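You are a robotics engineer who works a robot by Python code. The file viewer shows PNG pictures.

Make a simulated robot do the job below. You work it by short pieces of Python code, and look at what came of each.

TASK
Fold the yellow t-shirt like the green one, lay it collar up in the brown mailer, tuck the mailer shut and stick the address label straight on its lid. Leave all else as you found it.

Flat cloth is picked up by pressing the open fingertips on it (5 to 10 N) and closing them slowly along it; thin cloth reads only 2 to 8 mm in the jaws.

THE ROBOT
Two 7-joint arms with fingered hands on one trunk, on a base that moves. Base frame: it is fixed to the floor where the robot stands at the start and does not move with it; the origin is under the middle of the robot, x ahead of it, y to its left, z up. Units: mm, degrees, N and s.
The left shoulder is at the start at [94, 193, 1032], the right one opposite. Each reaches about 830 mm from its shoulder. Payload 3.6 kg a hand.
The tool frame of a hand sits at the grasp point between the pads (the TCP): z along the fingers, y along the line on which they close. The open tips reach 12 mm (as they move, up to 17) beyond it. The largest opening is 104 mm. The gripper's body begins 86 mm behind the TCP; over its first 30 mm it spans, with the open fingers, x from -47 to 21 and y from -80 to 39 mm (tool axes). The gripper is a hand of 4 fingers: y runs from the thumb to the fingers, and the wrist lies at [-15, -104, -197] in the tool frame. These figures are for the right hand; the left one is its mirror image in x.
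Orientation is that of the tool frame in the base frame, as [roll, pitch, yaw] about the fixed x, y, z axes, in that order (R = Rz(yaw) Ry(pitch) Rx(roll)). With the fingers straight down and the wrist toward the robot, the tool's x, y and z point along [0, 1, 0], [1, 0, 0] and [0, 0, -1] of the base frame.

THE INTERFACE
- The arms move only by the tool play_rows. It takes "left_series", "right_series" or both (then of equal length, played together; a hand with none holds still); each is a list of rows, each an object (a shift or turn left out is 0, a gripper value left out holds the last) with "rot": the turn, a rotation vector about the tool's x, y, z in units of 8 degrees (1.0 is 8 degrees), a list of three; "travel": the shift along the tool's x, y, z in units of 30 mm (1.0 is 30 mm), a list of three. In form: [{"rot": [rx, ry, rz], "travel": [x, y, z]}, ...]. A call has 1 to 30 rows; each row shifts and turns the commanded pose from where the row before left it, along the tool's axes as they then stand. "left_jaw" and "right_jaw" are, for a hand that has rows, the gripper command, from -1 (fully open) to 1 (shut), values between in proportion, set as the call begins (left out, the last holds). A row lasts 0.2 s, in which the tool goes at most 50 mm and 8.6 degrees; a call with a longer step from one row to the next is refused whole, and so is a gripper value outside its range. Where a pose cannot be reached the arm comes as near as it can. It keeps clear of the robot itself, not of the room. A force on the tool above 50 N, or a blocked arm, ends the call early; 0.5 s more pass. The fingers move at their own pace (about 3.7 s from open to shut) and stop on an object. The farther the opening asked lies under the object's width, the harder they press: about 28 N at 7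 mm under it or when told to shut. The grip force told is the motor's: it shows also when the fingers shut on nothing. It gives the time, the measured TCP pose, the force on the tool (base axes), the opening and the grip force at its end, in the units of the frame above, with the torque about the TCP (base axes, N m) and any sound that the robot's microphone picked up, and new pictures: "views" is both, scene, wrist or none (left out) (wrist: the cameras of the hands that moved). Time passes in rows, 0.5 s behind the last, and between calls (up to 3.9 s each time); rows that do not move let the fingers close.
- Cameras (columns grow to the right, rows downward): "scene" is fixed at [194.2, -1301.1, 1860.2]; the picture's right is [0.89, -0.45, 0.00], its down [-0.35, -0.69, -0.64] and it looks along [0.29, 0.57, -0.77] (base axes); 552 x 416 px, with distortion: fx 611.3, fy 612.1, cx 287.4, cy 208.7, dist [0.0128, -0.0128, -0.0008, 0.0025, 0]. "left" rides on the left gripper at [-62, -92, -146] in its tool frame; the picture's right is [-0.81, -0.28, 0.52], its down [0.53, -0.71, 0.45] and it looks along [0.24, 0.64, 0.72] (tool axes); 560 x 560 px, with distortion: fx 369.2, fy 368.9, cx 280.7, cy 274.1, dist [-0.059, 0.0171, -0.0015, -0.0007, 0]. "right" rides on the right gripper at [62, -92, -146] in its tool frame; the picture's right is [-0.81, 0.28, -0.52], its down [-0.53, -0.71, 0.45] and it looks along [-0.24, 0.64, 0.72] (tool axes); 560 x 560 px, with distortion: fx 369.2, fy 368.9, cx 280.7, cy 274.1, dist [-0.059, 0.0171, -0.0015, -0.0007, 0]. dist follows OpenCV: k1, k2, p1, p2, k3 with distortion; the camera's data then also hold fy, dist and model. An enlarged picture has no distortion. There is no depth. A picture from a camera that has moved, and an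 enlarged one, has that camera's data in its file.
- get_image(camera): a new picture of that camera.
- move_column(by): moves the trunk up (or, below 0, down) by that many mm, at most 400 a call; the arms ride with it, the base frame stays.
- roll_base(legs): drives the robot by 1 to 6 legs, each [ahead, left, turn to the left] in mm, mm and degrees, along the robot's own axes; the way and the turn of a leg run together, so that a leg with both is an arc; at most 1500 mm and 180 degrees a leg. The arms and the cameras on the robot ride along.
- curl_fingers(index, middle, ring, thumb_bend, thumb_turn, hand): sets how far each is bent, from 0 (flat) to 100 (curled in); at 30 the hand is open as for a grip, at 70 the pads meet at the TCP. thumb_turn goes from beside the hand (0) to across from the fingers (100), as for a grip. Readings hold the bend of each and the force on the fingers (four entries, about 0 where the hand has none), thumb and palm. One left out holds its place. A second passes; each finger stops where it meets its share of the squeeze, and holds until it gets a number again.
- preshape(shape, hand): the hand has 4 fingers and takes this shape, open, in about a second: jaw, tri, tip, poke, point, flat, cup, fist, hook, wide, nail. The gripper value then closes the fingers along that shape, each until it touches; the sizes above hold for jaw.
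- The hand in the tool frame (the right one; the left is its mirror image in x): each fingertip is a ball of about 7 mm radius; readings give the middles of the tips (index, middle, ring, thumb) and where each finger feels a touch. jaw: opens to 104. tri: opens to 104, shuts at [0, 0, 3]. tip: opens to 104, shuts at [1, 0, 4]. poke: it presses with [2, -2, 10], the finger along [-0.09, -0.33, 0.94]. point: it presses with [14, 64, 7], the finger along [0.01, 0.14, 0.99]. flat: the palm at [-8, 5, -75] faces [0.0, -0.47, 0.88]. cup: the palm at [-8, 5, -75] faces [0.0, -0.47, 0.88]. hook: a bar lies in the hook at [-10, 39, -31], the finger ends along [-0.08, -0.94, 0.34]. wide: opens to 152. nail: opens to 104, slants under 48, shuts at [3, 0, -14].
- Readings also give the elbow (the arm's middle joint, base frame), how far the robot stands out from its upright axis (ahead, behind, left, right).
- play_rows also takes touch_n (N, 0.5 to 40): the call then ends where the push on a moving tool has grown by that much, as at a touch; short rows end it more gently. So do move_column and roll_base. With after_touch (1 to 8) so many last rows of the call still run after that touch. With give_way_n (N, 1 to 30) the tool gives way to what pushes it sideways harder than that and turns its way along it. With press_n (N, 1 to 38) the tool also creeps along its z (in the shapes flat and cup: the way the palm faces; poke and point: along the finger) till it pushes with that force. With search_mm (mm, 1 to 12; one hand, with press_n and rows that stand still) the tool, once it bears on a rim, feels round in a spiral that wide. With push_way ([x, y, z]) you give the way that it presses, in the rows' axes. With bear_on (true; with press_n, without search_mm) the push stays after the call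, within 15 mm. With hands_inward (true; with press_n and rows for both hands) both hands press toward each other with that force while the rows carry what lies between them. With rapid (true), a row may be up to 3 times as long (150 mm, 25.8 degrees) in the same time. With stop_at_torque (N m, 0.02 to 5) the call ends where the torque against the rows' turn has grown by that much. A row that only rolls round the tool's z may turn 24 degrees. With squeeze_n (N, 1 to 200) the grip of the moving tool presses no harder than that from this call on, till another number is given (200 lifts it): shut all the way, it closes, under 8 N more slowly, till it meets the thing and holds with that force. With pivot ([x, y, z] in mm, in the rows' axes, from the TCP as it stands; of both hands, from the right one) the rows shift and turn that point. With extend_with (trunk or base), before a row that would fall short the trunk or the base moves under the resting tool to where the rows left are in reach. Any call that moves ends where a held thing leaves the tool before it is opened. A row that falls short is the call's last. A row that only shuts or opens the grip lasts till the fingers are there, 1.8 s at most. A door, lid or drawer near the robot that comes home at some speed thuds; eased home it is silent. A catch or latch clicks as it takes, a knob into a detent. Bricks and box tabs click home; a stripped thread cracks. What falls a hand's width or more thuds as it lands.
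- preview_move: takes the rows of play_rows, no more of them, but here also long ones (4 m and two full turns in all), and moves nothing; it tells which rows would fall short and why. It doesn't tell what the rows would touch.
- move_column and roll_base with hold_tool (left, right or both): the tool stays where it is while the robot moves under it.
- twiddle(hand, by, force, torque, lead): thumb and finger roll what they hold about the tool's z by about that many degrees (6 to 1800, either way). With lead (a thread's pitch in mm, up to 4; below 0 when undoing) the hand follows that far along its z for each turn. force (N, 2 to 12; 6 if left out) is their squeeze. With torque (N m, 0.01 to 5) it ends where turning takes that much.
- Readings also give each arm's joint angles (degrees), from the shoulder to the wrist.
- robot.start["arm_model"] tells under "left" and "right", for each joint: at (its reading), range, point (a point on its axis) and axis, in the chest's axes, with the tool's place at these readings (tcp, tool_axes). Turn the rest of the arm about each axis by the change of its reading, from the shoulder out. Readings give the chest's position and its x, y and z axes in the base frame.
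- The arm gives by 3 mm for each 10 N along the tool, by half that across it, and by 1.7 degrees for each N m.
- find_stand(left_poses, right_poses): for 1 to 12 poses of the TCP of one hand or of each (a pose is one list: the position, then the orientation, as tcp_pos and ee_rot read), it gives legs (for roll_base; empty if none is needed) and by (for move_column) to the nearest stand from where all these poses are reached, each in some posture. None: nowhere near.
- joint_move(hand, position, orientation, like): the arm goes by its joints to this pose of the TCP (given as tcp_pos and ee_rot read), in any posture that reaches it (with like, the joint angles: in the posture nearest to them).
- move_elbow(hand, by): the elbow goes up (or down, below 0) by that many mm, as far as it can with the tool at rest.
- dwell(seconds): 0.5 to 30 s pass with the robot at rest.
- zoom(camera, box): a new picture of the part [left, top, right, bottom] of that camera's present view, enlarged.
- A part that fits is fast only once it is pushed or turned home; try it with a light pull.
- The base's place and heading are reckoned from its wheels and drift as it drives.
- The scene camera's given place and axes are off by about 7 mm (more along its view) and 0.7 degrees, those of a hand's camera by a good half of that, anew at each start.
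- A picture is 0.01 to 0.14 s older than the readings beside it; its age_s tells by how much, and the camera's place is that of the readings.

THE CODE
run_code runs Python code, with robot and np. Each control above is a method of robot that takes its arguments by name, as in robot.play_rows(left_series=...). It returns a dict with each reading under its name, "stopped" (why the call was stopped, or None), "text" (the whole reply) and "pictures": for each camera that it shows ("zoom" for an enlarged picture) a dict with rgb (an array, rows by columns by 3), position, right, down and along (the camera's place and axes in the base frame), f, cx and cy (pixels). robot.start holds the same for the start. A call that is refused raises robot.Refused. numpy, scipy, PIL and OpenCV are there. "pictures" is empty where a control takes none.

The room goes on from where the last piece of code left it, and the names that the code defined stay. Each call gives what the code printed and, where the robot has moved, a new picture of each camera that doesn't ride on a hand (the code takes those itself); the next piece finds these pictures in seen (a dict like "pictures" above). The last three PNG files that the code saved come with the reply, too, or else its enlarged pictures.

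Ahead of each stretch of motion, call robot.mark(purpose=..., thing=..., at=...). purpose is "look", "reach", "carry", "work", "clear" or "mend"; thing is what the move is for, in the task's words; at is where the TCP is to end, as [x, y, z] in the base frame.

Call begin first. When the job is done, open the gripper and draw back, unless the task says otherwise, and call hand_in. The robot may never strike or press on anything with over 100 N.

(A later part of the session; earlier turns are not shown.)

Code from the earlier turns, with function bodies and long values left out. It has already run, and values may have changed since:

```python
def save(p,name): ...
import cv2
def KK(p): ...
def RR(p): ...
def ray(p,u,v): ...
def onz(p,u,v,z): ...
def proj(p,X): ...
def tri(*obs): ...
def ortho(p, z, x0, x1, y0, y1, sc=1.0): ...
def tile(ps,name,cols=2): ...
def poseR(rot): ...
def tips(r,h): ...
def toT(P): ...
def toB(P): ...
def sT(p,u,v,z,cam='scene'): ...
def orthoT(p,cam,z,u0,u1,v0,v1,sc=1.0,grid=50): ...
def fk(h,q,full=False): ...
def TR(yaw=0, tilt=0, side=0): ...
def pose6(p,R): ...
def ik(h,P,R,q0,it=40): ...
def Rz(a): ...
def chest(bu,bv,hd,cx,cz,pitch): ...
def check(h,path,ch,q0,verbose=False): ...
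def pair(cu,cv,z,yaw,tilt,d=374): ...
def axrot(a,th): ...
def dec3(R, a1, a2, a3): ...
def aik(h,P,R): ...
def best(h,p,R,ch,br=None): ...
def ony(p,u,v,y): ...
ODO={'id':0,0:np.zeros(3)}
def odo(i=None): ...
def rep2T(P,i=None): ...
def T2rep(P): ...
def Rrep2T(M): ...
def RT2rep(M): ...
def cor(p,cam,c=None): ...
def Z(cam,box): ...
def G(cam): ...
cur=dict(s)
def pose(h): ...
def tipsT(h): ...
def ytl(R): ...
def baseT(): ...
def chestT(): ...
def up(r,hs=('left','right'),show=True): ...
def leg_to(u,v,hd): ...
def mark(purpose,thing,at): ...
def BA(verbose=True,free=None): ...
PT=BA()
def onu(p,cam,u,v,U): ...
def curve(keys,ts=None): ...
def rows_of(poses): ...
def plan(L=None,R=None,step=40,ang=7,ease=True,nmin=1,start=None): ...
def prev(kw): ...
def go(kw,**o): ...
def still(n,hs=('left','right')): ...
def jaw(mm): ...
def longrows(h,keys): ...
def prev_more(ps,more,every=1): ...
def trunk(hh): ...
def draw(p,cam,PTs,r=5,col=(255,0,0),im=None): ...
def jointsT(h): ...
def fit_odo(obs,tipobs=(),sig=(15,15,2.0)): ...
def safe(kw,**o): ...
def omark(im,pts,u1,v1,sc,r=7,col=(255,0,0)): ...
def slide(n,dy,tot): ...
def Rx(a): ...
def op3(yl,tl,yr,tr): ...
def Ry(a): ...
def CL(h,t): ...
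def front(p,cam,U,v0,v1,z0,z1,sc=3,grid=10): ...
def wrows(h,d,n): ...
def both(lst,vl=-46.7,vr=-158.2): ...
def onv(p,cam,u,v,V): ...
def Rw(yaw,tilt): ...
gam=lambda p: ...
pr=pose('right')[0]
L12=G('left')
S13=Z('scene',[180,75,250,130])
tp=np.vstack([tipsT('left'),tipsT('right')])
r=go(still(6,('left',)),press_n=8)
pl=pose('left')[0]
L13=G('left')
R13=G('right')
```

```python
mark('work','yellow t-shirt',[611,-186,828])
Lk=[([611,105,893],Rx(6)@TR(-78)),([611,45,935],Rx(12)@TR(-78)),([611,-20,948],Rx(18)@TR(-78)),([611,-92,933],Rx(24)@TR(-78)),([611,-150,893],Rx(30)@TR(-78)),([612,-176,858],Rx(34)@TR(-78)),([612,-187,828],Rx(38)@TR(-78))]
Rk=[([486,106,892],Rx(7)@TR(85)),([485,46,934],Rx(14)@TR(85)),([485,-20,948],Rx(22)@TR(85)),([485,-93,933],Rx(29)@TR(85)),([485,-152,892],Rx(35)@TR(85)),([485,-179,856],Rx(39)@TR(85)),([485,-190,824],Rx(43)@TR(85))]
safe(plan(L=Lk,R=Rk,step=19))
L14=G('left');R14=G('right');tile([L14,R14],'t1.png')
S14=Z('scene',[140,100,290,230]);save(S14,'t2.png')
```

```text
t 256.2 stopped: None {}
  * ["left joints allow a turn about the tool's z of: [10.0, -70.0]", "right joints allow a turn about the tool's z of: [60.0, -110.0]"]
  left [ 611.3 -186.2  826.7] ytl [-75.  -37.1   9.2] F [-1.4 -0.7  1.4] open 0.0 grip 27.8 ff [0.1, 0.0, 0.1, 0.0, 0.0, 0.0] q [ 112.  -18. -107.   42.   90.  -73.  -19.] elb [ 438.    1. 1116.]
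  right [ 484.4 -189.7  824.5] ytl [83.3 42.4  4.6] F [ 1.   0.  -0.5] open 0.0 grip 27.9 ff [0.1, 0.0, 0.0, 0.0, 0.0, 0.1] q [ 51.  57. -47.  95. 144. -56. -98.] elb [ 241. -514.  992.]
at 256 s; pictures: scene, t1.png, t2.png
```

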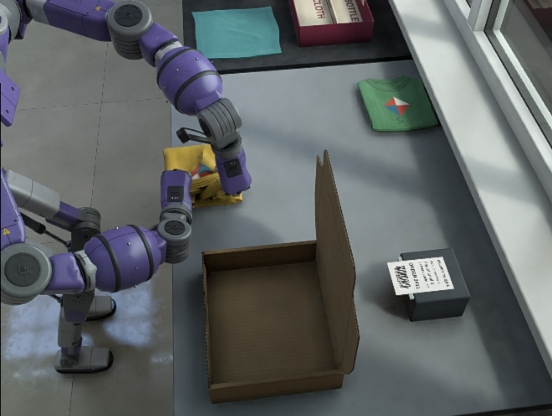

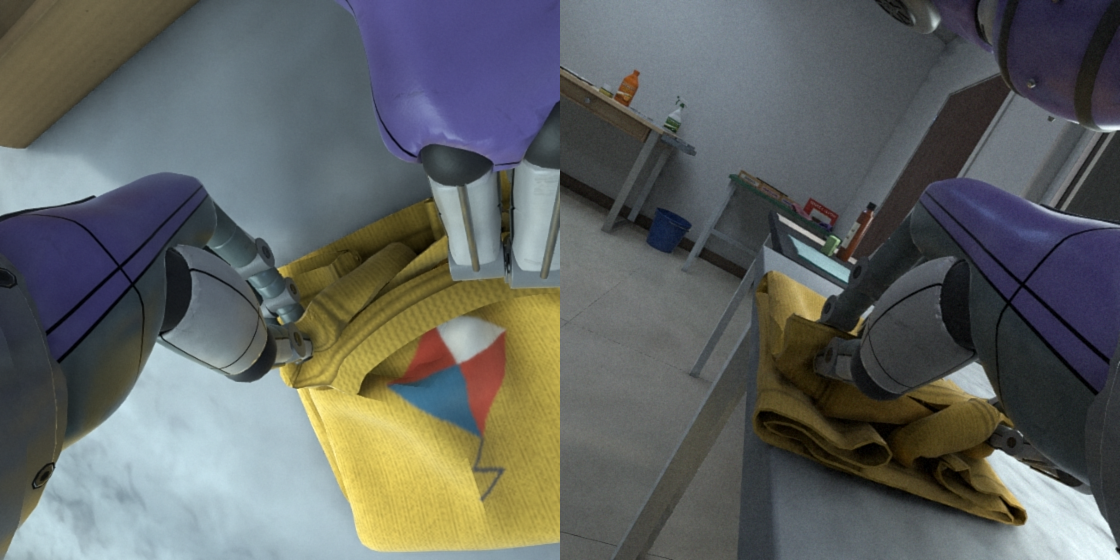

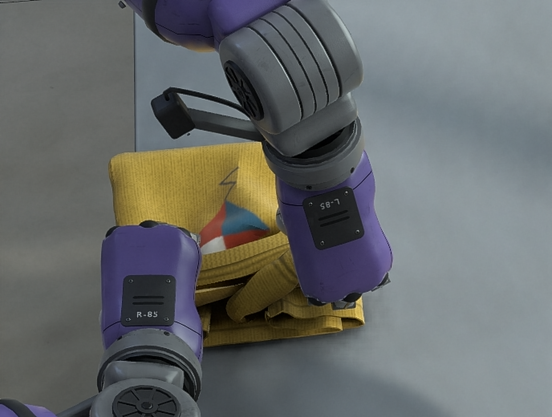

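```python
mark('clear','yellow t-shirt',[570,-200,915])
kw=plan(L=[([610,-208,832],Rx(34)@TR(-74)),([598,-220,858],Rx(26)@TR(-66)),([570,-195,915],Rx(15)@TR(-55))],R=[([485,-220,822],Rx(36)@TR(85)),([485,-252,830],Rx(30)@TR(85)),([470,-270,890],Rx(22)@TR(72))],step=12,ang=5)
r=prev(kw)
if 'every row' in r['text']:
    go(still(3),left_jaw=jaw(16),right_jaw=jaw(16))
    go(kw)
L15=G('left');R15=G('right');tile([L15,R15],'t1.png')
S15=Z('scene',[150,120,270,225]);save(S15,'t2.png')
```

```text
preview 12 rows: every row is in reach
left fingertips at the last pose, as now bent (base frame): [[480.0, -384.0, 908.0], [493.0, -376.0, 911.0], [510.0, -368.0, 919.0], [479.0, -369.0, 913.0]]
right fingertips at the last pose, as now bent (base frame): [[362.0, -405.0, 888.0], [377.0, -420.0, 887.0], [388.0, -431.0, 887.0], [361.0, -420.0, 885.0]]
t 258.0 stopped: None {}
  * ['left_mean force: [-1.28, -0.27, 1.42]', 'right_mean force: [0.46, -0.4, -0.65]', "left joints allow a turn about the tool's z of: [10.0, -70.0]", "right joints allow a turn about the tool's z of: [60.0, -110.0]"]
  left [ 611.3 -186.5  826.5] ytl [-74.9 -37.    9.3] F [-0.9 -0.5  1.5] open 15.4 grip 3.3 ff [0.0, 0.0, 0.0, 0.1, 0.0, 0.0] q [ 112.  -18. -107.   42.   90.  -73.  -19.] elb [ 437.    2. 1116.]
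  right [ 484.3 -189.8  824.7] ytl [83.3 42.3  4.5] F [ 0.4 -0.3 -0.7] open 16.5 grip 0.0 ff [0.0, 0.0, 0.0, 0.0, 0.0, 0.1] q [ 51.  57. -47.  96. 144. -56. -98.] elb [ 241. -514.  992.]
t 261.1 stopped: None {}
  * ["left joints allow a turn about the tool's z of: [80.0, -90.0]", "right joints allow a turn about the tool's z of: [30.0, -160.0]"]
  left [ 570.2 -195.6  914.7] ytl [-54.1 -12.3   8.7] F [-0.3 -0.2  0.3] open 14.2 grip 0.1 ff [0.0, 0.0, 0.0, 0.0, 0.1, 0.0] q [115.   6. -90.  90.  66. -72.  29.] elb [ 464.  128. 1133.]
  right [ 470.  -270.6  890.3] ytl [70.5 21.1  7.3] F [ 0.2 -0.  -0.3] open 16.5 grip 0.0 ff [0.0, 0.0, 0.1, 0.0, 0.1, 0.0] q [ 57.  82. -47. 116. 133. -45. -68.] elb [ 202. -568. 1107.]
at 261 s; pictures: scene, t1.png, t2.png
```

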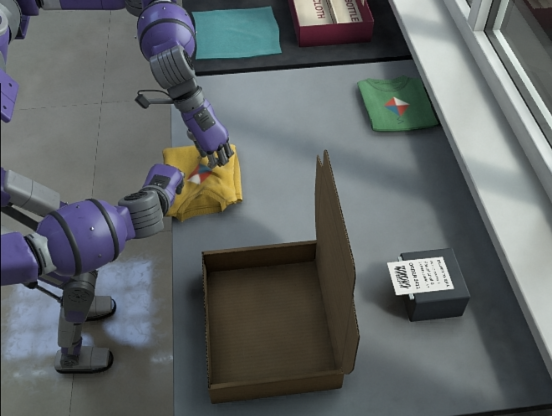

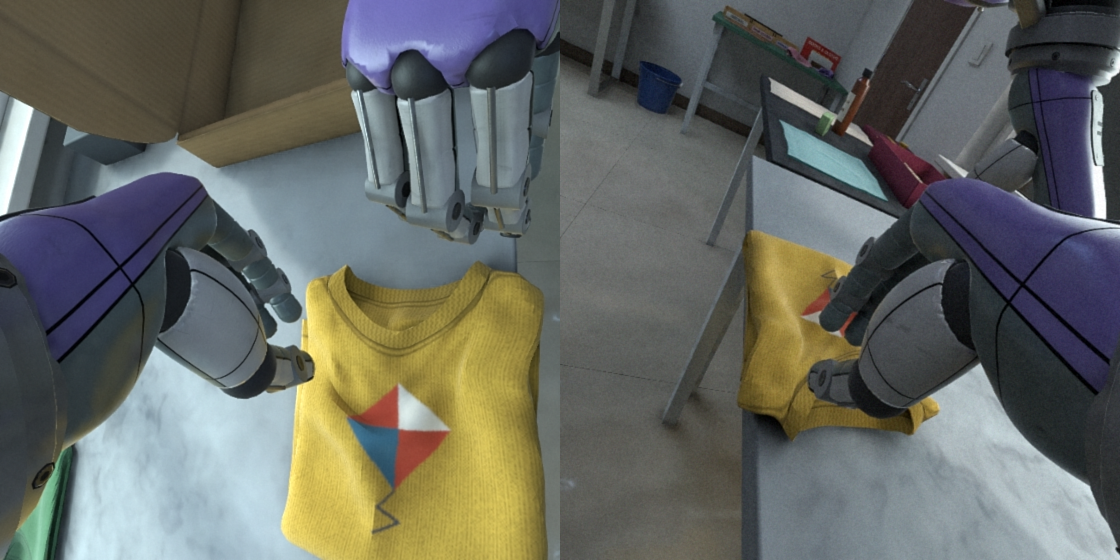

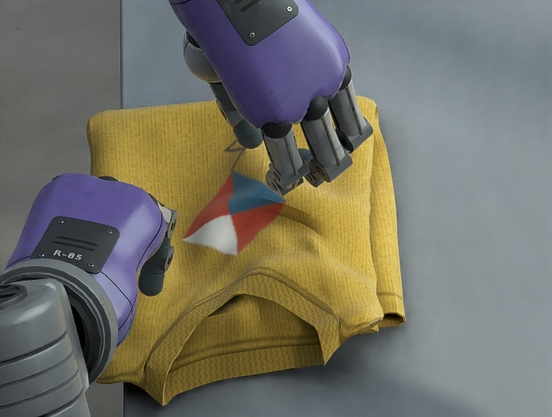

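```python
P1=Z('left',[260,240,560,560])
tile([orthoT(P1,'left',800,420,680,-290,30,2.0,grid=25),orthoT(S15,'scene',795,420,680,-290,30,2.0,grid=25)],'t2.png')
for n,a,b in (('ktop',(399,383),(235,256)),('kR',(449,431),(183,241)),('kL',(347,418),(286,202)),('kbot',(393,489),(233,172)),('colFar',(347,265),(325,366)),('colNear',(478,262),(163,405)),('neck',(393,334),(237,296)),('hemFar',(302,320),(405,318))):
    X,e=tri((cor(L15,'left'),*a),(cor(S15,'scene'),*b));print(n,toT(X),e)
save(P1,'t1.png')
```

```text
ktop [ 541.7 -171.9  808.9] [0.1 0.1]
kR [ 510.5 -144.1  796.5] [0. 0.]
kL [ 573.6 -144.   820.9] [0.5 0.5]
kbot [ 542.6 -102.1  808. ] [0.3 0.3]
colFar [ 588.8 -258.5  804.1] [0.1 0.1]
colNear [ 495.2 -260.8  786.6] [0.3 0.3]
neck [ 544.  -205.8  813. ] [2.2 2.2]
hemFar [ 636.8 -213.7  787.3] [0.1 0.1]
at 261 s; pictures: t2.png, t1.png
```

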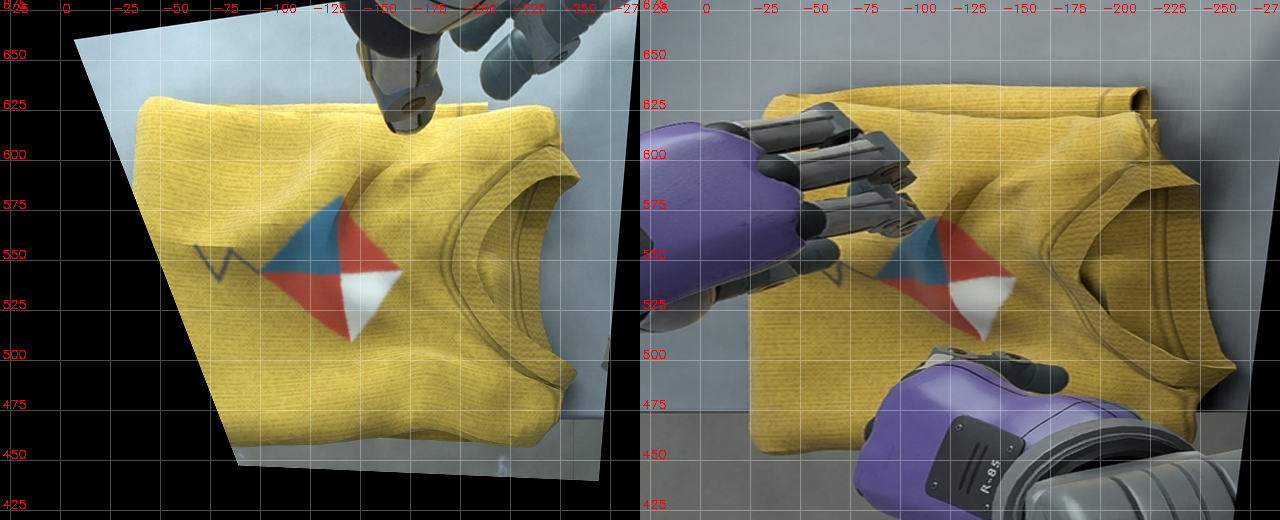

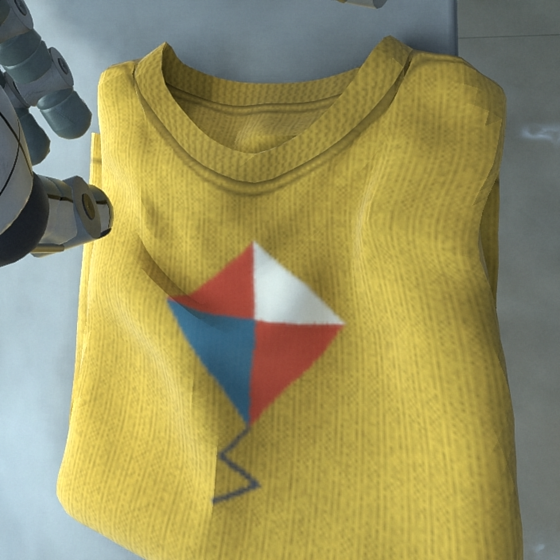

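```python
def MP(h,yw=10,ln=8): return (Rx(-ln)@TR(-yw)) if h=='left' else (Rx(ln)@TR(yw))
for yw,ln in ((8,6),(10,8),(14,10)):
    Lk=[([552,-115,890],TR(-30,-3)),([543,-74,850],MP('left',yw,ln))]
    Rk=[([510,-225,880],TR(40,10)),([543,-187,850],MP('right',yw,ln))]
    kw=plan(L=Lk,R=Rk,step=25,ang=7);ps=plan.last
    prev_more(ps,{h:[([543,v,800],MP(h,yw,ln)),([560,v,880],MP(h,yw,ln)),([600,v,940],MP(h,yw,ln))] for h,v in(('left',-74),('right',-187))})
```

```text
preview 14 rows: every row is in reach
left fingertips at the last pose, as now bent (base frame): [[562.0, -282.0, 937.0], [570.0, -267.0, 936.0], [577.0, -251.0, 937.0], [537.0, -263.0, 936.0]]
right fingertips at the last pose, as now bent (base frame): [[531.0, -373.0, 937.0], [528.0, -390.0, 935.0], [525.0, -407.0, 937.0], [500.0, -373.0, 937.0]]
preview 13 rows: every row is in reach
left fingertips at the last pose, as now bent (base frame): [[562.0, -282.0, 937.0], [570.0, -267.0, 935.0], [578.0, -252.0, 936.0], [537.0, -262.0, 936.0]]
right fingertips at the last pose, as now bent (base frame): [[531.0, -372.0, 937.0], [529.0, -389.0, 935.0], [526.0, -406.0, 936.0], [500.0, -374.0, 936.0]]
preview 13 rows: every row is in reach
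left fingertips at the last pose, as now bent (base frame): [[561.0, -283.0, 938.0], [570.0, -269.0, 935.0], [579.0, -254.0, 935.0], [538.0, -262.0, 936.0]]
right fingertips at the last pose, as now bent (base frame): [[531.0, -371.0, 938.0], [529.0, -388.0, 935.0], [528.0, -405.0, 936.0], [499.0, -375.0, 936.0]]
at 261 s; pictures: scene
```

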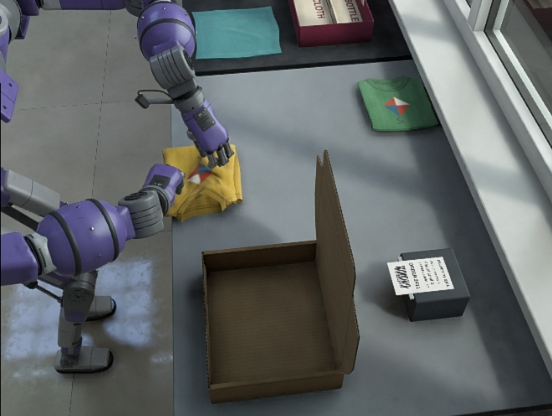

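```python
print(pose('left'), pose('right'))
print(baseT(), chestT())
ps=G('scene'); pl=G('left'); pr=G('right')
save(ps,'s.png'); tile([pl,pr],'w.png',2)
```

```text
(array([ 570.2, -195.6,  914.7]), array([[ 0.8,  0.6, -0. ],
       [ 0.6, -0.8,  0.3],
       [ 0.1, -0.2, -1. ]])) (array([ 470. , -270.6,  890.3]), array([[-1. ,  0.3, -0. ],
       [ 0.3,  0.9,  0.4],
       [ 0.1,  0.4, -0.9]]))
(array([ 77.7, -70.2]), np.float64(-0.03160615766759989)) (array([ 134.5,  -70.5, 1166.6]), array([[ 0.9, -0. ,  0.5],
       [ 0. ,  1. ,  0. ],
       [-0.5,  0. ,  0.9]]))
at 261 s; pictures: s.png, w.png
```

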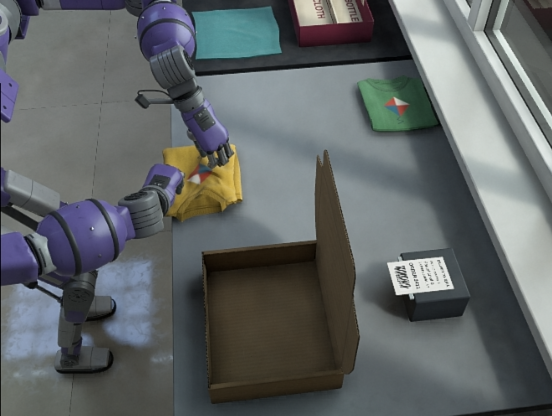

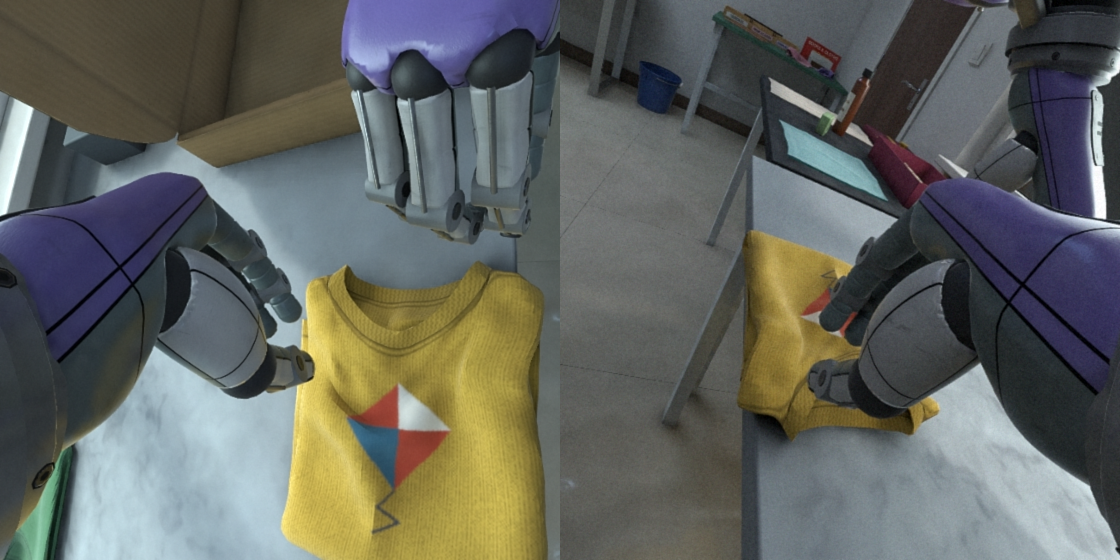

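```python
ML,MR=MP('left',8,6),MP('right',8,6)
mark('reach','yellow t-shirt',[543,-130,800])
Lk=[([552,-115,885],TR(-30,-3)),([543,-74,835],ML)]
Rk=[([510,-225,875],TR(40,10)),([543,-187,835],MR)]
kw=plan(L=Lk,R=Rk,step=30,ang=7)
r=safe(kw,left_jaw=jaw(70),right_jaw=jaw(70))
print(tipsT('left'),tipsT('right'))
ps=G('scene'); pl=G('left'); pr=G('right')
tile([pl,pr],'w.png',2)
```

```text
t 263.7 stopped: None {}
  * ["left joints allow a turn about the tool's z of: [60.0, -100.0]", "right joints allow a turn about the tool's z of: [100.0, -230.0]"]
  left [542.9 -73.5 835.9] ytl [-8.   0.8 -5.7] F [-0.2  0.5 -0.2] open 69.0 grip 0.0 ff [0.1, 0.1, 0.0, 0.0, 0.1, 0.0] q [ 97.  32. -92. 120.  30. -79.  88.] elb [ 410.  263. 1050.]
  right [ 543.  -187.6  834.4] ytl [7.9 0.9 5.9] F [0.3 0.1 0. ] open 70.2 grip 0.0 ff [0.1, 0.0, 0.0, 0.0, 0.1, 0.0] q [ 63.  49. -53. 128.  29. -76.  58.] elb [ 293. -482.  981.]
[[582.8 -86.  832.9]
 [585.9 -69.2 831.4]
 [588.  -51.  832.4]
 [500.5 -67.6 832.1]] [[ 584.2 -175.2  831.7]
 [ 585.9 -192.4  829.3]
 [ 588.7 -208.2  831.5]
 [ 500.  -193.1  830.5]]
at 264 s; pictures: scene, w.png
```

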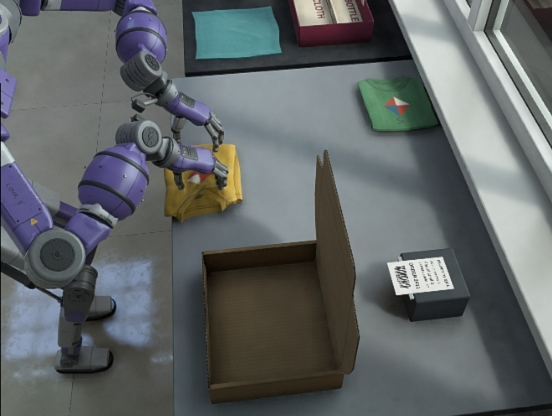

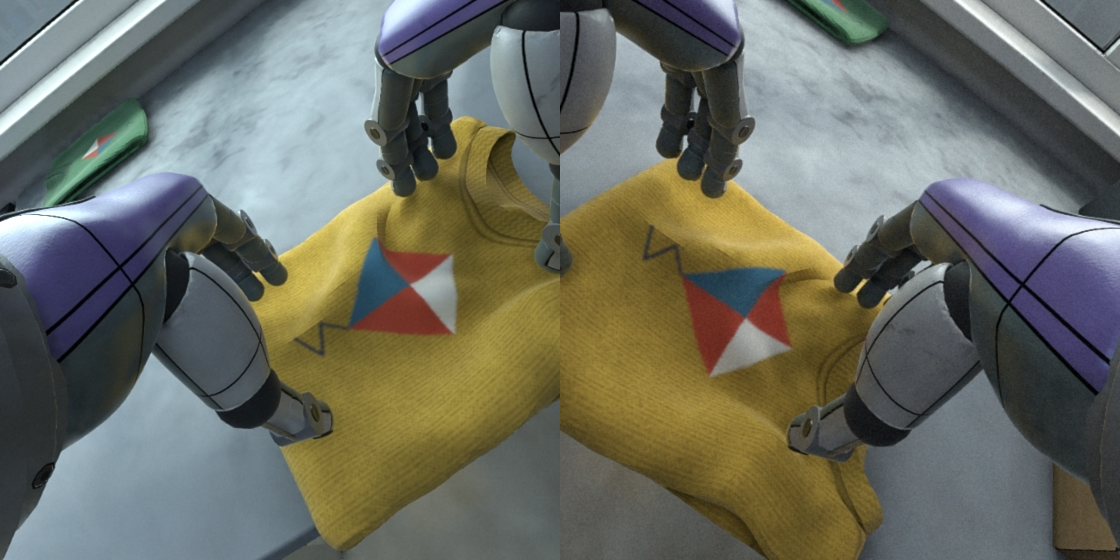

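```python
tp=[t[:2] for h in('left','right') for t in tipsT(h)]
a=orthoT(pl,'left',800,420,680,-300,20,2);b=orthoT(pr,'right',800,420,680,-300,20,2)
omark(a,tp,680,20,2);omark(b,tp,680,20,2)
from PIL import Image
Image.fromarray(np.hstack([a,b])).save('o.png')
```

```text
at 264 s; pictures: o.png
```

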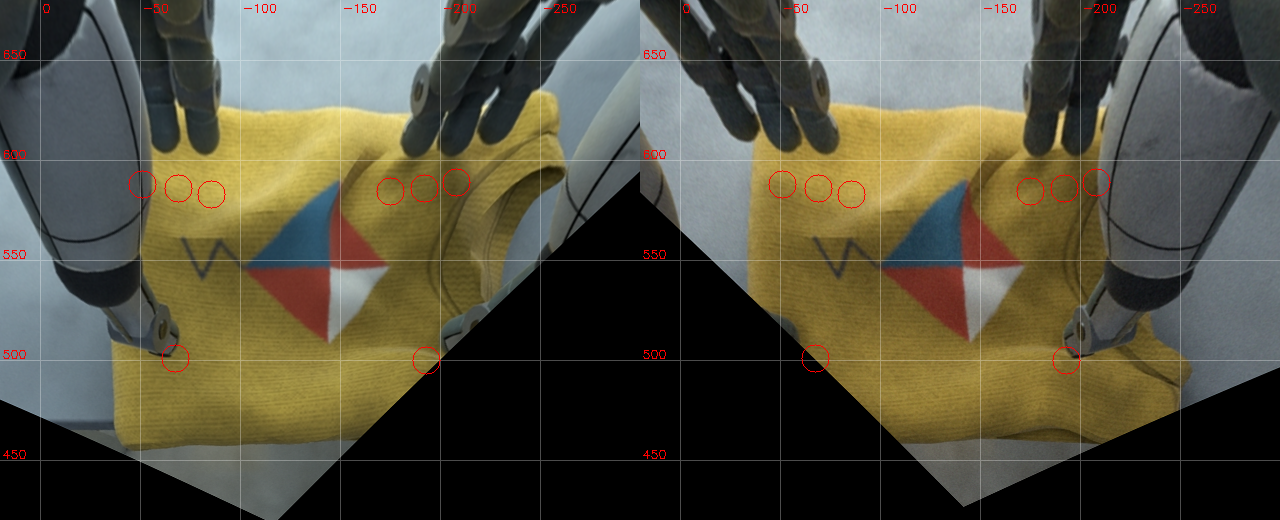

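```python
kw=plan(L=[([543,-76,803],ML)],R=[([543,-184,803],MR)],step=12,ang=7)
r=go(kw,touch_n=7)
r=up(robot.play_rows(**still(6),press_n=8))
print(tipsT('left'),tipsT('right'))
pl=G('left'); pr=G('right')
tile([pl,pr],'w.png',2)
```

```text
t 265.5 stopped: None {}
  * ["left joints allow a turn about the tool's z of: [60.0, -100.0]", "right joints allow a turn about the tool's z of: [50.0, -220.0]"]
  left [542.9 -76.  803.2] ytl [-8.   0.9 -6.1] F [-0.2  0.6  0.9] open 69.0 grip 0.1 ff [0.0, 0.0, 0.0, 0.1, 0.0, 0.1] q [ 94.  31. -94. 117.  25. -75.  89.] elb [ 405.  259. 1034.]
  right [ 543.1 -184.1  804.2] ytl [8.  0.9 5.8] F [-0.2  0.   1.1] open 70.2 grip 0.1 ff [0.0, 0.0, 0.0, 0.0, 0.0, 0.1] q [ 60.  47. -54. 125.  25. -73.  58.] elb [ 286. -476.  969.]
t 267.2 stopped: None {}
  * ['left_mean force: [0.39, 0.55, 4.86]', 'right_mean force: [-0.84, -0.28, 4.83]', "left joints allow a turn about the tool's z of: [60.0, -100.0]", "right joints allow a turn about the tool's z of: [50.0, -220.0]"]
  left [543.3 -77.2 799.2] ytl [-8.   1.  -6.1] F [1.9 0.  7. ] open 43.2 grip 1.1 ff [0.1, 0.0, 0.0, 0.0, 0.0, 0.1] q [ 93.  31. -94. 116.  24. -75.  89.] elb [ 405.  258. 1031.]
  right [ 543.2 -183.4  800.2] ytl [8.  1.3 5.8] F [-1.1 -0.9  6.8] open 70.2 grip 0.0 ff [0.0, 0.0, 0.1, 0.0, 0.0, 0.0] q [ 60.  47. -54. 124.  24. -72.  58.] elb [ 285. -475.  967.]
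[[570.9 -88.1 796.8]
 [573.9 -71.8 794.7]
 [571.4 -52.5 795.3]
 [516.4 -73.7 796.8]] [[ 584.5 -170.8  797.8]
 [ 586.5 -187.   797.1]
 [ 589.  -203.9  797.6]
 [ 500.3 -189.   796. ]]
at 268 s; pictures: scene, w.png
```

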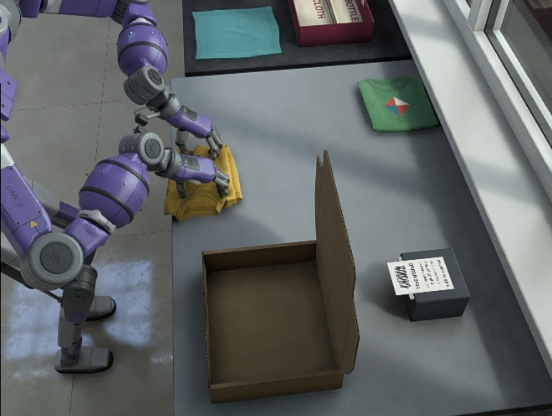

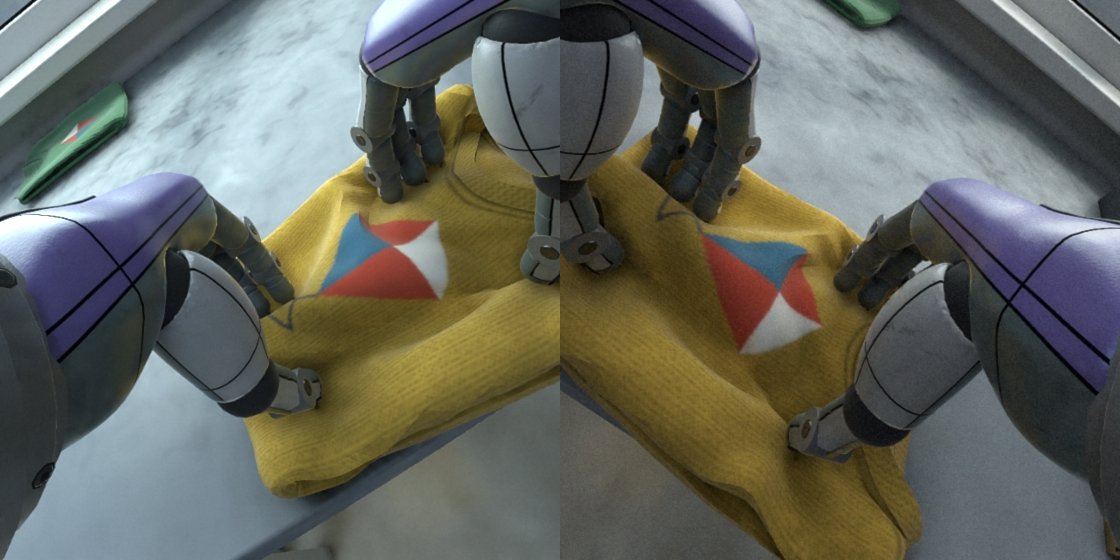

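```python
r=up(robot.play_rows(**still(14),left_jaw=1,right_jaw=1,press_n=8))
print(tipsT('left'),tipsT('right'))
pl=G('left'); pr=G('right')
tile([pl,pr],'w.png',2)
```

```text
t 273.1 stopped: None {}
  * ['left_mean force: [2.01, -0.22, 8.14]', 'right_mean force: [1.91, -0.53, 8.42]', "left joints allow a turn about the tool's z of: [60.0, -100.0]", "right joints allow a turn about the tool's z of: [50.0, -220.0]"]
  left [544.6 -77.4 799.8] ytl [-7.9  1.2 -6.1] F [2.1 0.9 8.4] open 7.5 grip 27.9 ff [0.1, 0.0, 0.0, 0.0, 0.0, 0.0] q [ 93.  31. -94. 116.  24. -75.  89.] elb [ 405.  258. 1031.]
  right [ 544.1 -183.   801.4] ytl [7.9 1.4 5.8] F [ 1.1 -0.5  8.3] open 8.4 grip 27.9 ff [0.0, 0.0, 0.0, 0.0, 0.1, 0.1] q [ 60.  47. -54. 124.  24. -72.  58.] elb [ 285. -475.  967.]
[[554.8 -91.7 798.2]
 [555.9 -69.5 795.1]
 [556.2 -50.4 796. ]
 [535.7 -80.9 799.3]] [[ 556.7 -170.4  798.1]
 [ 558.1 -191.5  796.7]
 [ 555.  -210.   797.9]
 [ 533.4 -180.5  799.9]]
at 273 s; pictures: scene, w.png
```

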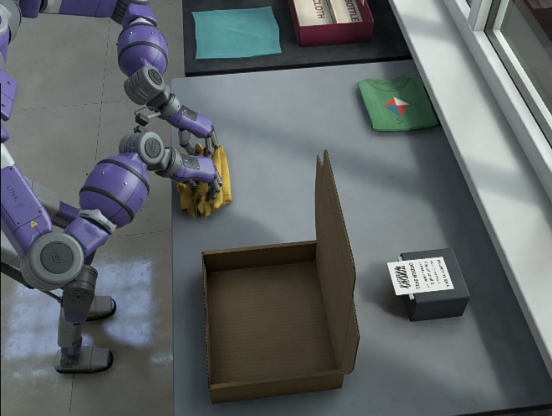

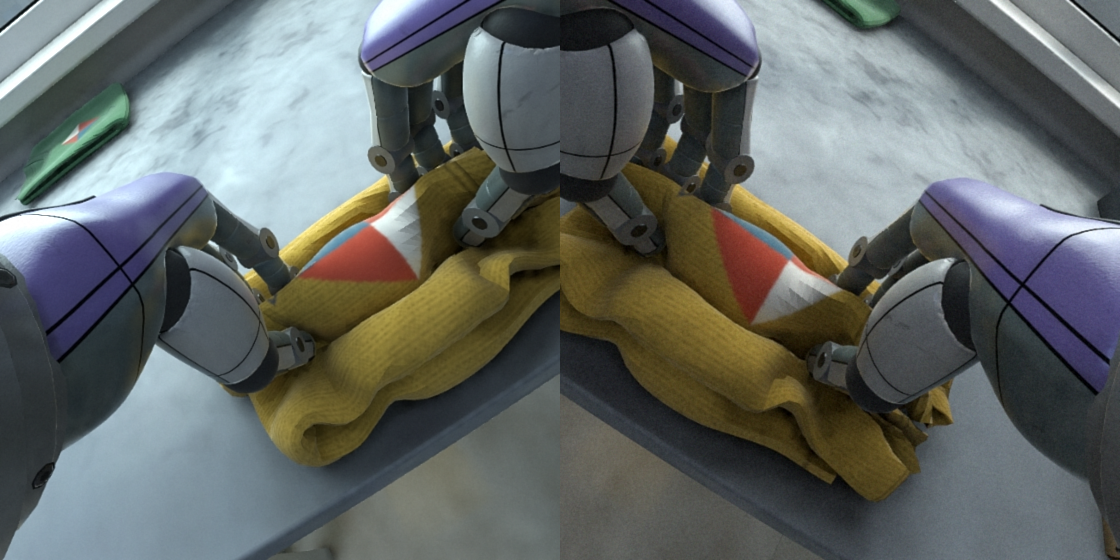

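```python
mark('carry','yellow t-shirt',[555,-130,870])
pL,_=pose('left');pR,_=pose('right')
kw=plan(L=[([548,-77,825],ML),([555,-77,865],ML)],R=[([548,-183,826],MR),([555,-183,866],MR)],step=12,ang=7)
r=safe(kw)
pl=G('left'); pr=G('right')
tile([pl,pr],'w.png',2)
z=Z('scene',[140,110,280,240]);save(z,'z.png')
```

```text
t 275.0 stopped: None {}
  * ["left joints allow a turn about the tool's z of: [230.0, -100.0]", "right joints allow a turn about the tool's z of: [110.0, -220.0]"]
  left [553.6 -76.9 860.1] ytl [-7.9  0.4 -6.1] F [ 0.   0.2 -0.5] open 2.9 grip 28.0 ff [0.0, 0.0, 0.0, 0.1, 0.0, 0.0] q [100.  31. -89. 120.  34. -79.  86.] elb [ 416.  260. 1063.]
  right [ 554.2 -182.6  861.9] ytl [8.2 0.3 6.1] F [ 0.2  0.5 -0.6] open 5.5 grip 27.9 ff [0.1, 0.0, 0.1, 0.0, 0.0, 0.0] q [ 67.  46. -50. 127.  34. -81.  56.] elb [ 309. -473.  986.]
at 276 s; pictures: scene, w.png, z.png
```

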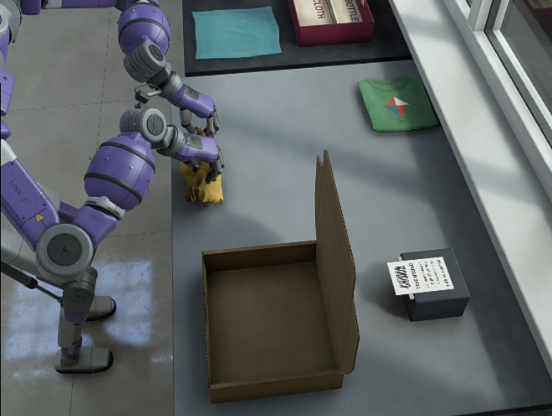

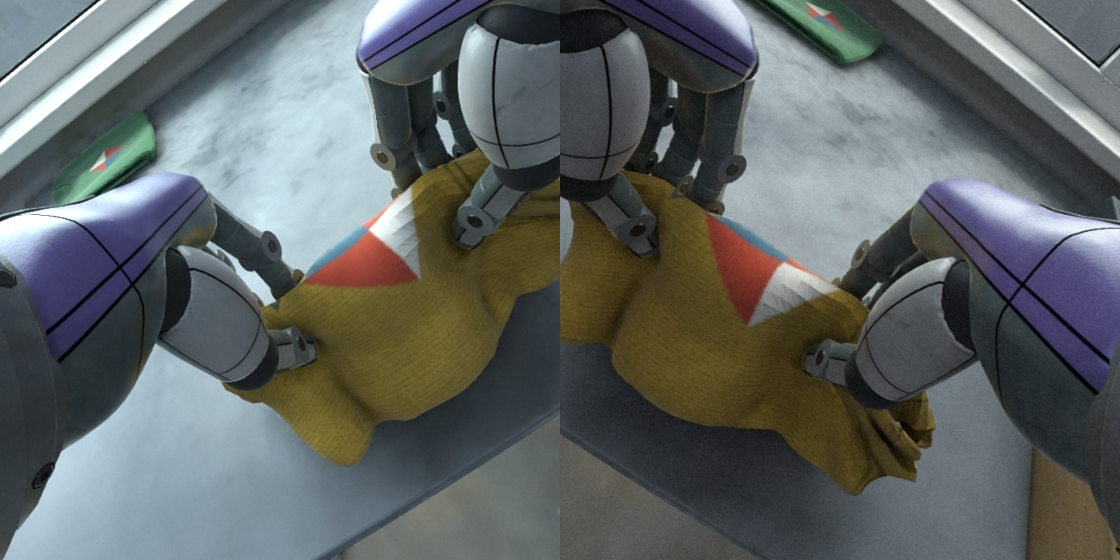

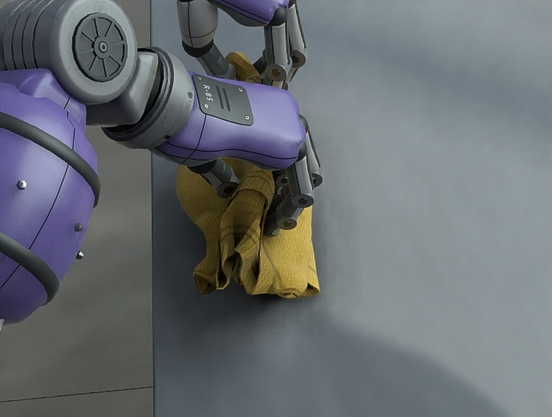

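```python
for bu in (110,140,170,200):
    ch=chest(bu,-542,0,*trunk(130))
    print(bu,[np.round(best(h,np.array(p,float),R,ch,-1)[0],1) if best(h,np.array(p,float),R,ch,-1) is not None else None for h,p,R in [('left',[662,-474,803],ML),('right',[662,-580,803],MR),('left',[662,-474,935],ML),('right',[662,-580,935],MR)]])
```

```text
110 [np.float64(40.2), np.float64(41.8), np.float64(32.3), np.float64(34.0)]
140 [np.float64(33.2), np.float64(34.9), np.float64(25.2), np.float64(26.9)]
170 [np.float64(26.8), np.float64(28.5), np.float64(18.5), np.float64(20.3)]
200 [np.float64(20.7), np.float64(22.5), np.float64(12.0), np.float64(13.9)]
at 276 s; pictures: none, as the robot has not moved
```

```python
mark('carry','yellow t-shirt',[662,-527,935])
kw=plan(L=[([570,-55,905],ML),([600,-2,940],ML)],R=[([570,-161,906],MR),([600,-108,941],MR)],step=22,ang=7)
r=safe(kw)
z=Z('scene',[140,60,300,200]);save(z,'z.png')
pl=G('left'); pr=G('right')
tile([pl,pr],'w.png',2)
```

```text
t 278.8 stopped: None {}
  * ["left joints allow a turn about the tool's z of: [210.0, -120.0]", "right joints allow a turn about the tool's z of: [120.0, -210.0]"]
  left [600.3  -2.4 940.7] ytl [-8.   1.  -5.8] F [ 0.   0.5 -0.1] open 1.4 grip 28.0 ff [0.0, 0.1, 0.0, 0.1, 0.0, 0.0] q [108.  43. -81. 119.  50. -75.  71.] elb [ 394.  316. 1113.]
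  right [ 600.2 -108.2  940.3] ytl [7.7 0.6 6. ] F [ 0.4  0.3 -0.5] open 4.9 grip 27.5 ff [0.0, 0.0, 0.0, 0.0, 0.0, 0.1] q [ 84.  29. -52. 117.  37. -94.  57.] elb [ 394. -394. 1006.]
at 280 s; pictures: scene, z.png, w.png
```

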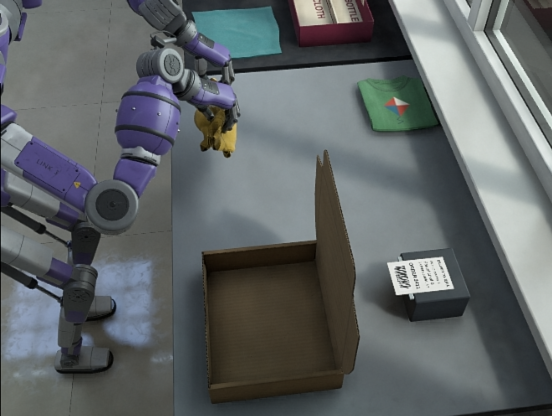

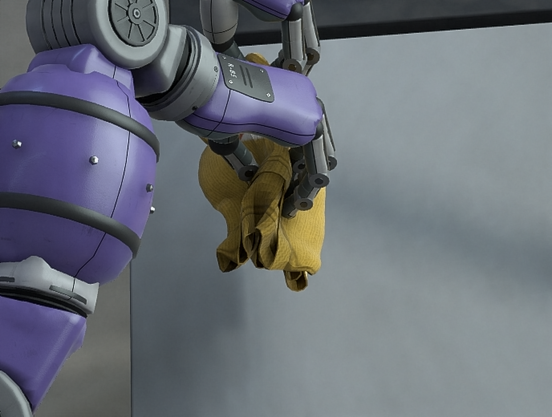

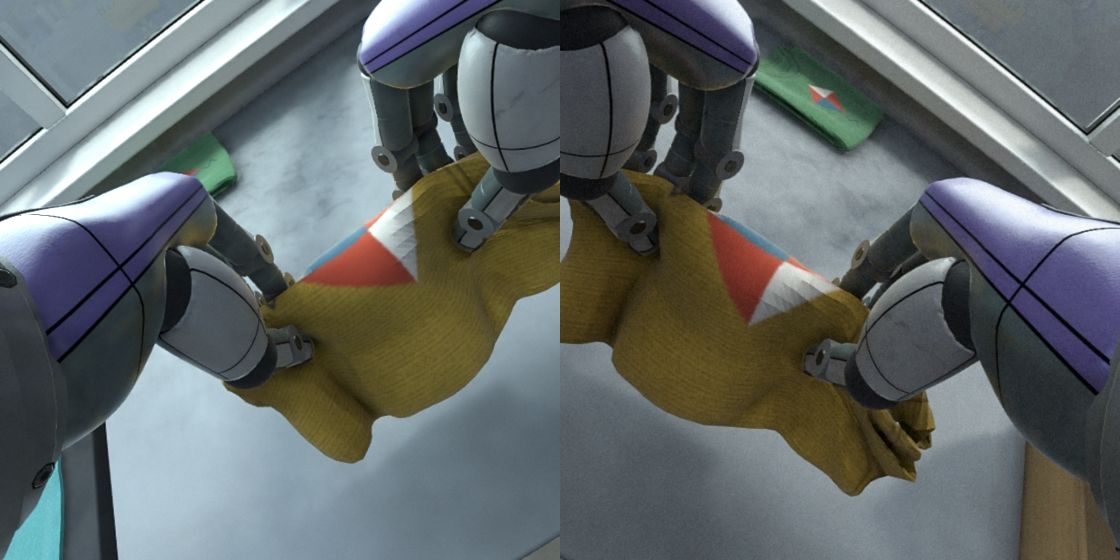

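```python
z=Z('scene',[180,90,260,170]);save(gam(z),'z.png')
ps=G('scene')
for (u,v) in [(226,156),(205,151)]:
    for V in (-60,-100,-140,-185):
        print((u,v),V,onv(ps,'scene',u,v,V))
```

```text
Traceback (most recent call last):
  File "code108", line 1, in <module>
    z=Z('scene',[180,90,260,170]);save(gam(z),'z.png')
                                  ~~~~^^^^^^^^^^^^^^^^
  File "code1", line 10, in save
    Image.fromarray(np.asarray(p['rgb']).astype(np.uint8)).save(name)
                               ~^^^^^^^
IndexError: only integers, slices (`:`), ellipsis (`...`), numpy.newaxis (`None`) and integer or boolean arrays are valid indices
at 280 s; pictures: 544_zoom.png
```

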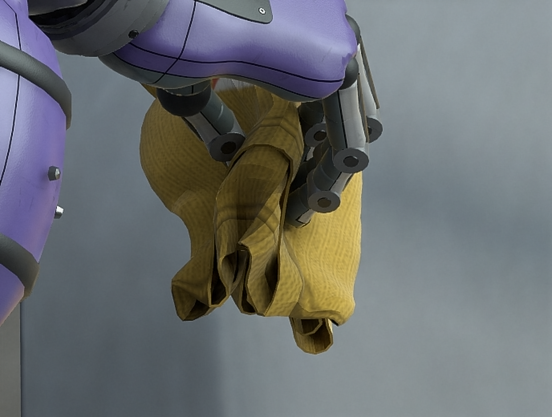

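```python
for (u,v) in [(312,352),(190,318),(262,315),(345,322)]:
    print((u,v),[np.round(onv(z,'scene',u,v,V)).tolist() for V in (-100,-140,-185)])
print(leg_to(140,-542,0))
```

```text
(312, 352) [[610.0, -100.0, 817.0], [611.0, -140.0, 857.0], [611.0, -185.0, 902.0]]
(190, 318) [[557.0, -100.0, 846.0], [560.0, -140.0, 884.0], [563.0, -185.0, 928.0]]
(262, 315) [[590.0, -100.0, 844.0], [591.0, -140.0, 882.0], [592.0, -185.0, 926.0]]
(345, 322) [[627.0, -100.0, 835.0], [627.0, -140.0, 873.0], [626.0, -185.0, 917.0]]
[62.5419947403826, -471.7212798965708, 0.03160615766759989]
at 280 s; pictures: none, as the robot has not moved
```

```python
kw=plan(L=[([600,-2,966],ML)],R=[([600,-108,966],MR)],step=14,ang=7)
r=safe(kw)
r=up(robot.roll_base(legs=[leg_to(140,-542,0)]))
n=max(k for k in ODO if k!='id')+1;ODO[n]=ODO[ODO['id']].copy();ODO['id']=n
ps=G('scene');pl=G('left'); pr=G('right')
tile([pl,pr],'w.png',2)
print(baseT())
print({k:np.round(toT(v)).tolist() for k,v in PT.items()})
```

```text
t 280.7 stopped: None {}
  * ["left joints allow a turn about the tool's z of: [210.0, -120.0]", "right joints allow a turn about the tool's z of: [120.0, -210.0]"]
  left [600.2  -2.1 965.4] ytl [-8.   0.5 -5.8] F [ 0.1  0.1 -0.6] open 1.4 grip 28.4 ff [0.1, 0.0, 0.1, 0.0, 0.1, 0.0] q [111.  43. -80. 119.  54. -77.  71.] elb [ 397.  316. 1129.]
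  right [ 600.5 -108.2  966.3] ytl [8.  1.2 5.8] F [ 0.1  0.6 -0.7] open 4.9 grip 27.6 ff [0.0, 0.0, 0.0, 0.0, 0.0, 0.0] q [ 86.  29. -50. 118.  39. -97.  57.] elb [ 402. -392. 1018.]
t 285.7 stopped: None {}
  left [ 663.3 -471.8  965.6] ytl [-7.6  0.5 -5.8] F [-0.   0.4 -0.6] open 1.4 grip 28.2 ff [0.0, 0.0, 0.0, 0.1, 0.0, 0.0] q [111.  43. -80. 119.  54. -77.  71.] elb [ 457. -156. 1129.]
  right [ 664.4 -578.   965.9] ytl [8.5 1.2 5.8] F [ 0.3  0.5 -0.7] open 4.9 grip 28.5 ff [0.0, 0.0, 0.0, 0.0, 0.0, 0.0] q [ 86.  29. -50. 118.  39. -97.  57.] elb [ 468. -864. 1017.]
(array([ 146.9, -543.3]), np.float64(0.5683938423324015))
{'ktop': [848.0, -38.0, 783.0], 'kbot': [773.0, -38.0, 783.0], 'kL': [816.0, -1.0, 783.0], 'kR': [815.0, -74.0, 783.0], 'kC': [815.0, -38.0, 783.0], 'tail': [742.0, -25.0, 783.0], 'colL': [952.0, 16.0, 781.0], 'colR': [951.0, -92.0, 781.0], 'hemL': [501.0, 128.0, 784.0], 'hemR': [501.0, -204.0, 783.0], 'pitL': [763.0, 130.0, 782.0], 'slL1': [748.0, 165.0, 784.0], 'slL2': [836.0, 221.0, 784.0], 'gtop': [1071.0, 96.0, 794.0], 'gC': [1071.0, 62.0, 793.0], 'gbot': [1070.0, 19.0, 792.0], 'gL': [1035.0, 63.0, 794.0], 'gcolL': [1023.0, 191.0, 789.0], 'bFLt': [543.0, -394.0, 846.0], 'bFRt': [542.0, -690.0, 844.0], 'bFLb': [543.0, -394.0, 781.0], 'bFRb': [543.0, -691.0, 780.0], 'bBLt': [781.0, -393.0, 844.0], 'flapL': [781.0, -352.0, 1052.0]}
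at 287 s; pictures: scene, w.png
```

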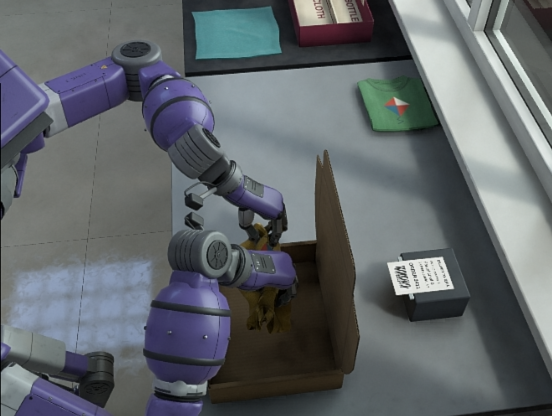

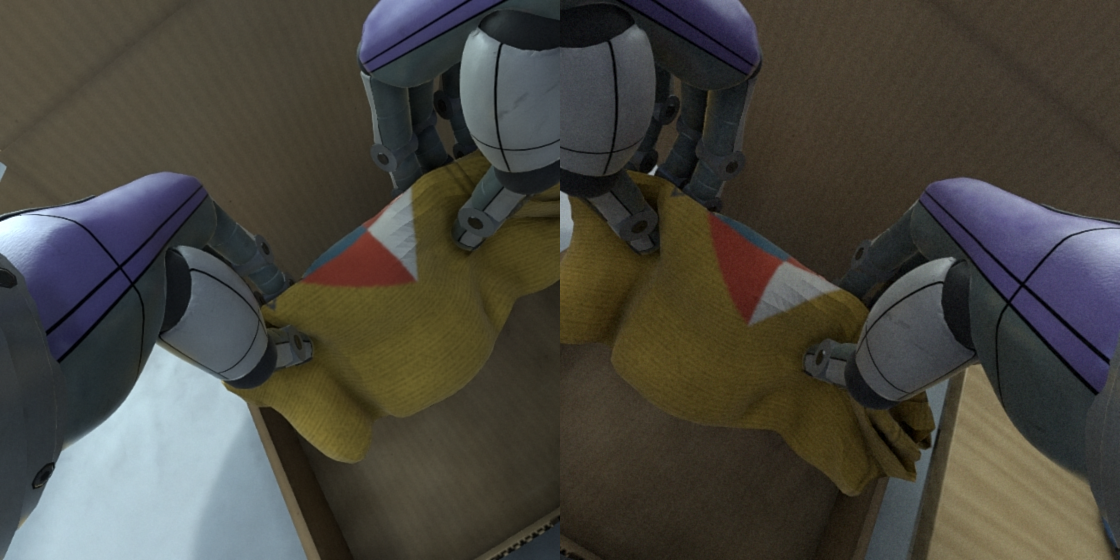

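```python
def wire(p,cam,segs,col=(255,0,0),g=True):
    im=np.ascontiguousarray(gam(p) if g else np.asarray(p['rgb']).astype(np.uint8)).copy();q=cor(p,cam)
    for a,b in segs:
        P=np.linspace(a,b,25);B=toB(P)
        ok=((B-q['position'])@np.array(q['along']))>20
        uv=proj(q,B)
        c=(B-q['position'])@RR(q).T;r2=(c[:,0]**2+c[:,1]**2)/c[:,2]**2
        for i in range(len(P)):
            if ok[i] and r2[i]<1.6: cv2.circle(im,(int(round(uv[i][0])),int(round(uv[i][1]))),1,col,-1)
    return im
BOX=[([542,-393,845],[782,-393,845]),([542,-691,845],[782,-691,845]),([542,-393,845],[542,-691,845]),([546,-403,845],[777,-403,845]),([546,-681,845],[777,-681,845]),([781,-406,841],[781,-683,841]),([781,-406,841],[781,-406,1078]),([781,-683,841],[781,-683,1078]),([781,-406,1078],[781,-683,1078]),([546,-403,783],[777,-403,783]),([546,-681,783],[777,-681,783])]
tile([wire(pl,'left',BOX),wire(pr,'right',BOX)],'w.png',2)
z=Z('scene',[200,180,320,340])
im=wire(z,'scene',BOX);q=cor(z,'scene')
for h in('left','right'):
    for t in tipsT(h):
        uv=proj(q,toB(t))[0];cv2.circle(im,(int(uv[0]),int(uv[1])),7,(0,255,0),1)
tile([im],'z.png',1)
```

```text
at 291 s; pictures: w.png, z.png
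```

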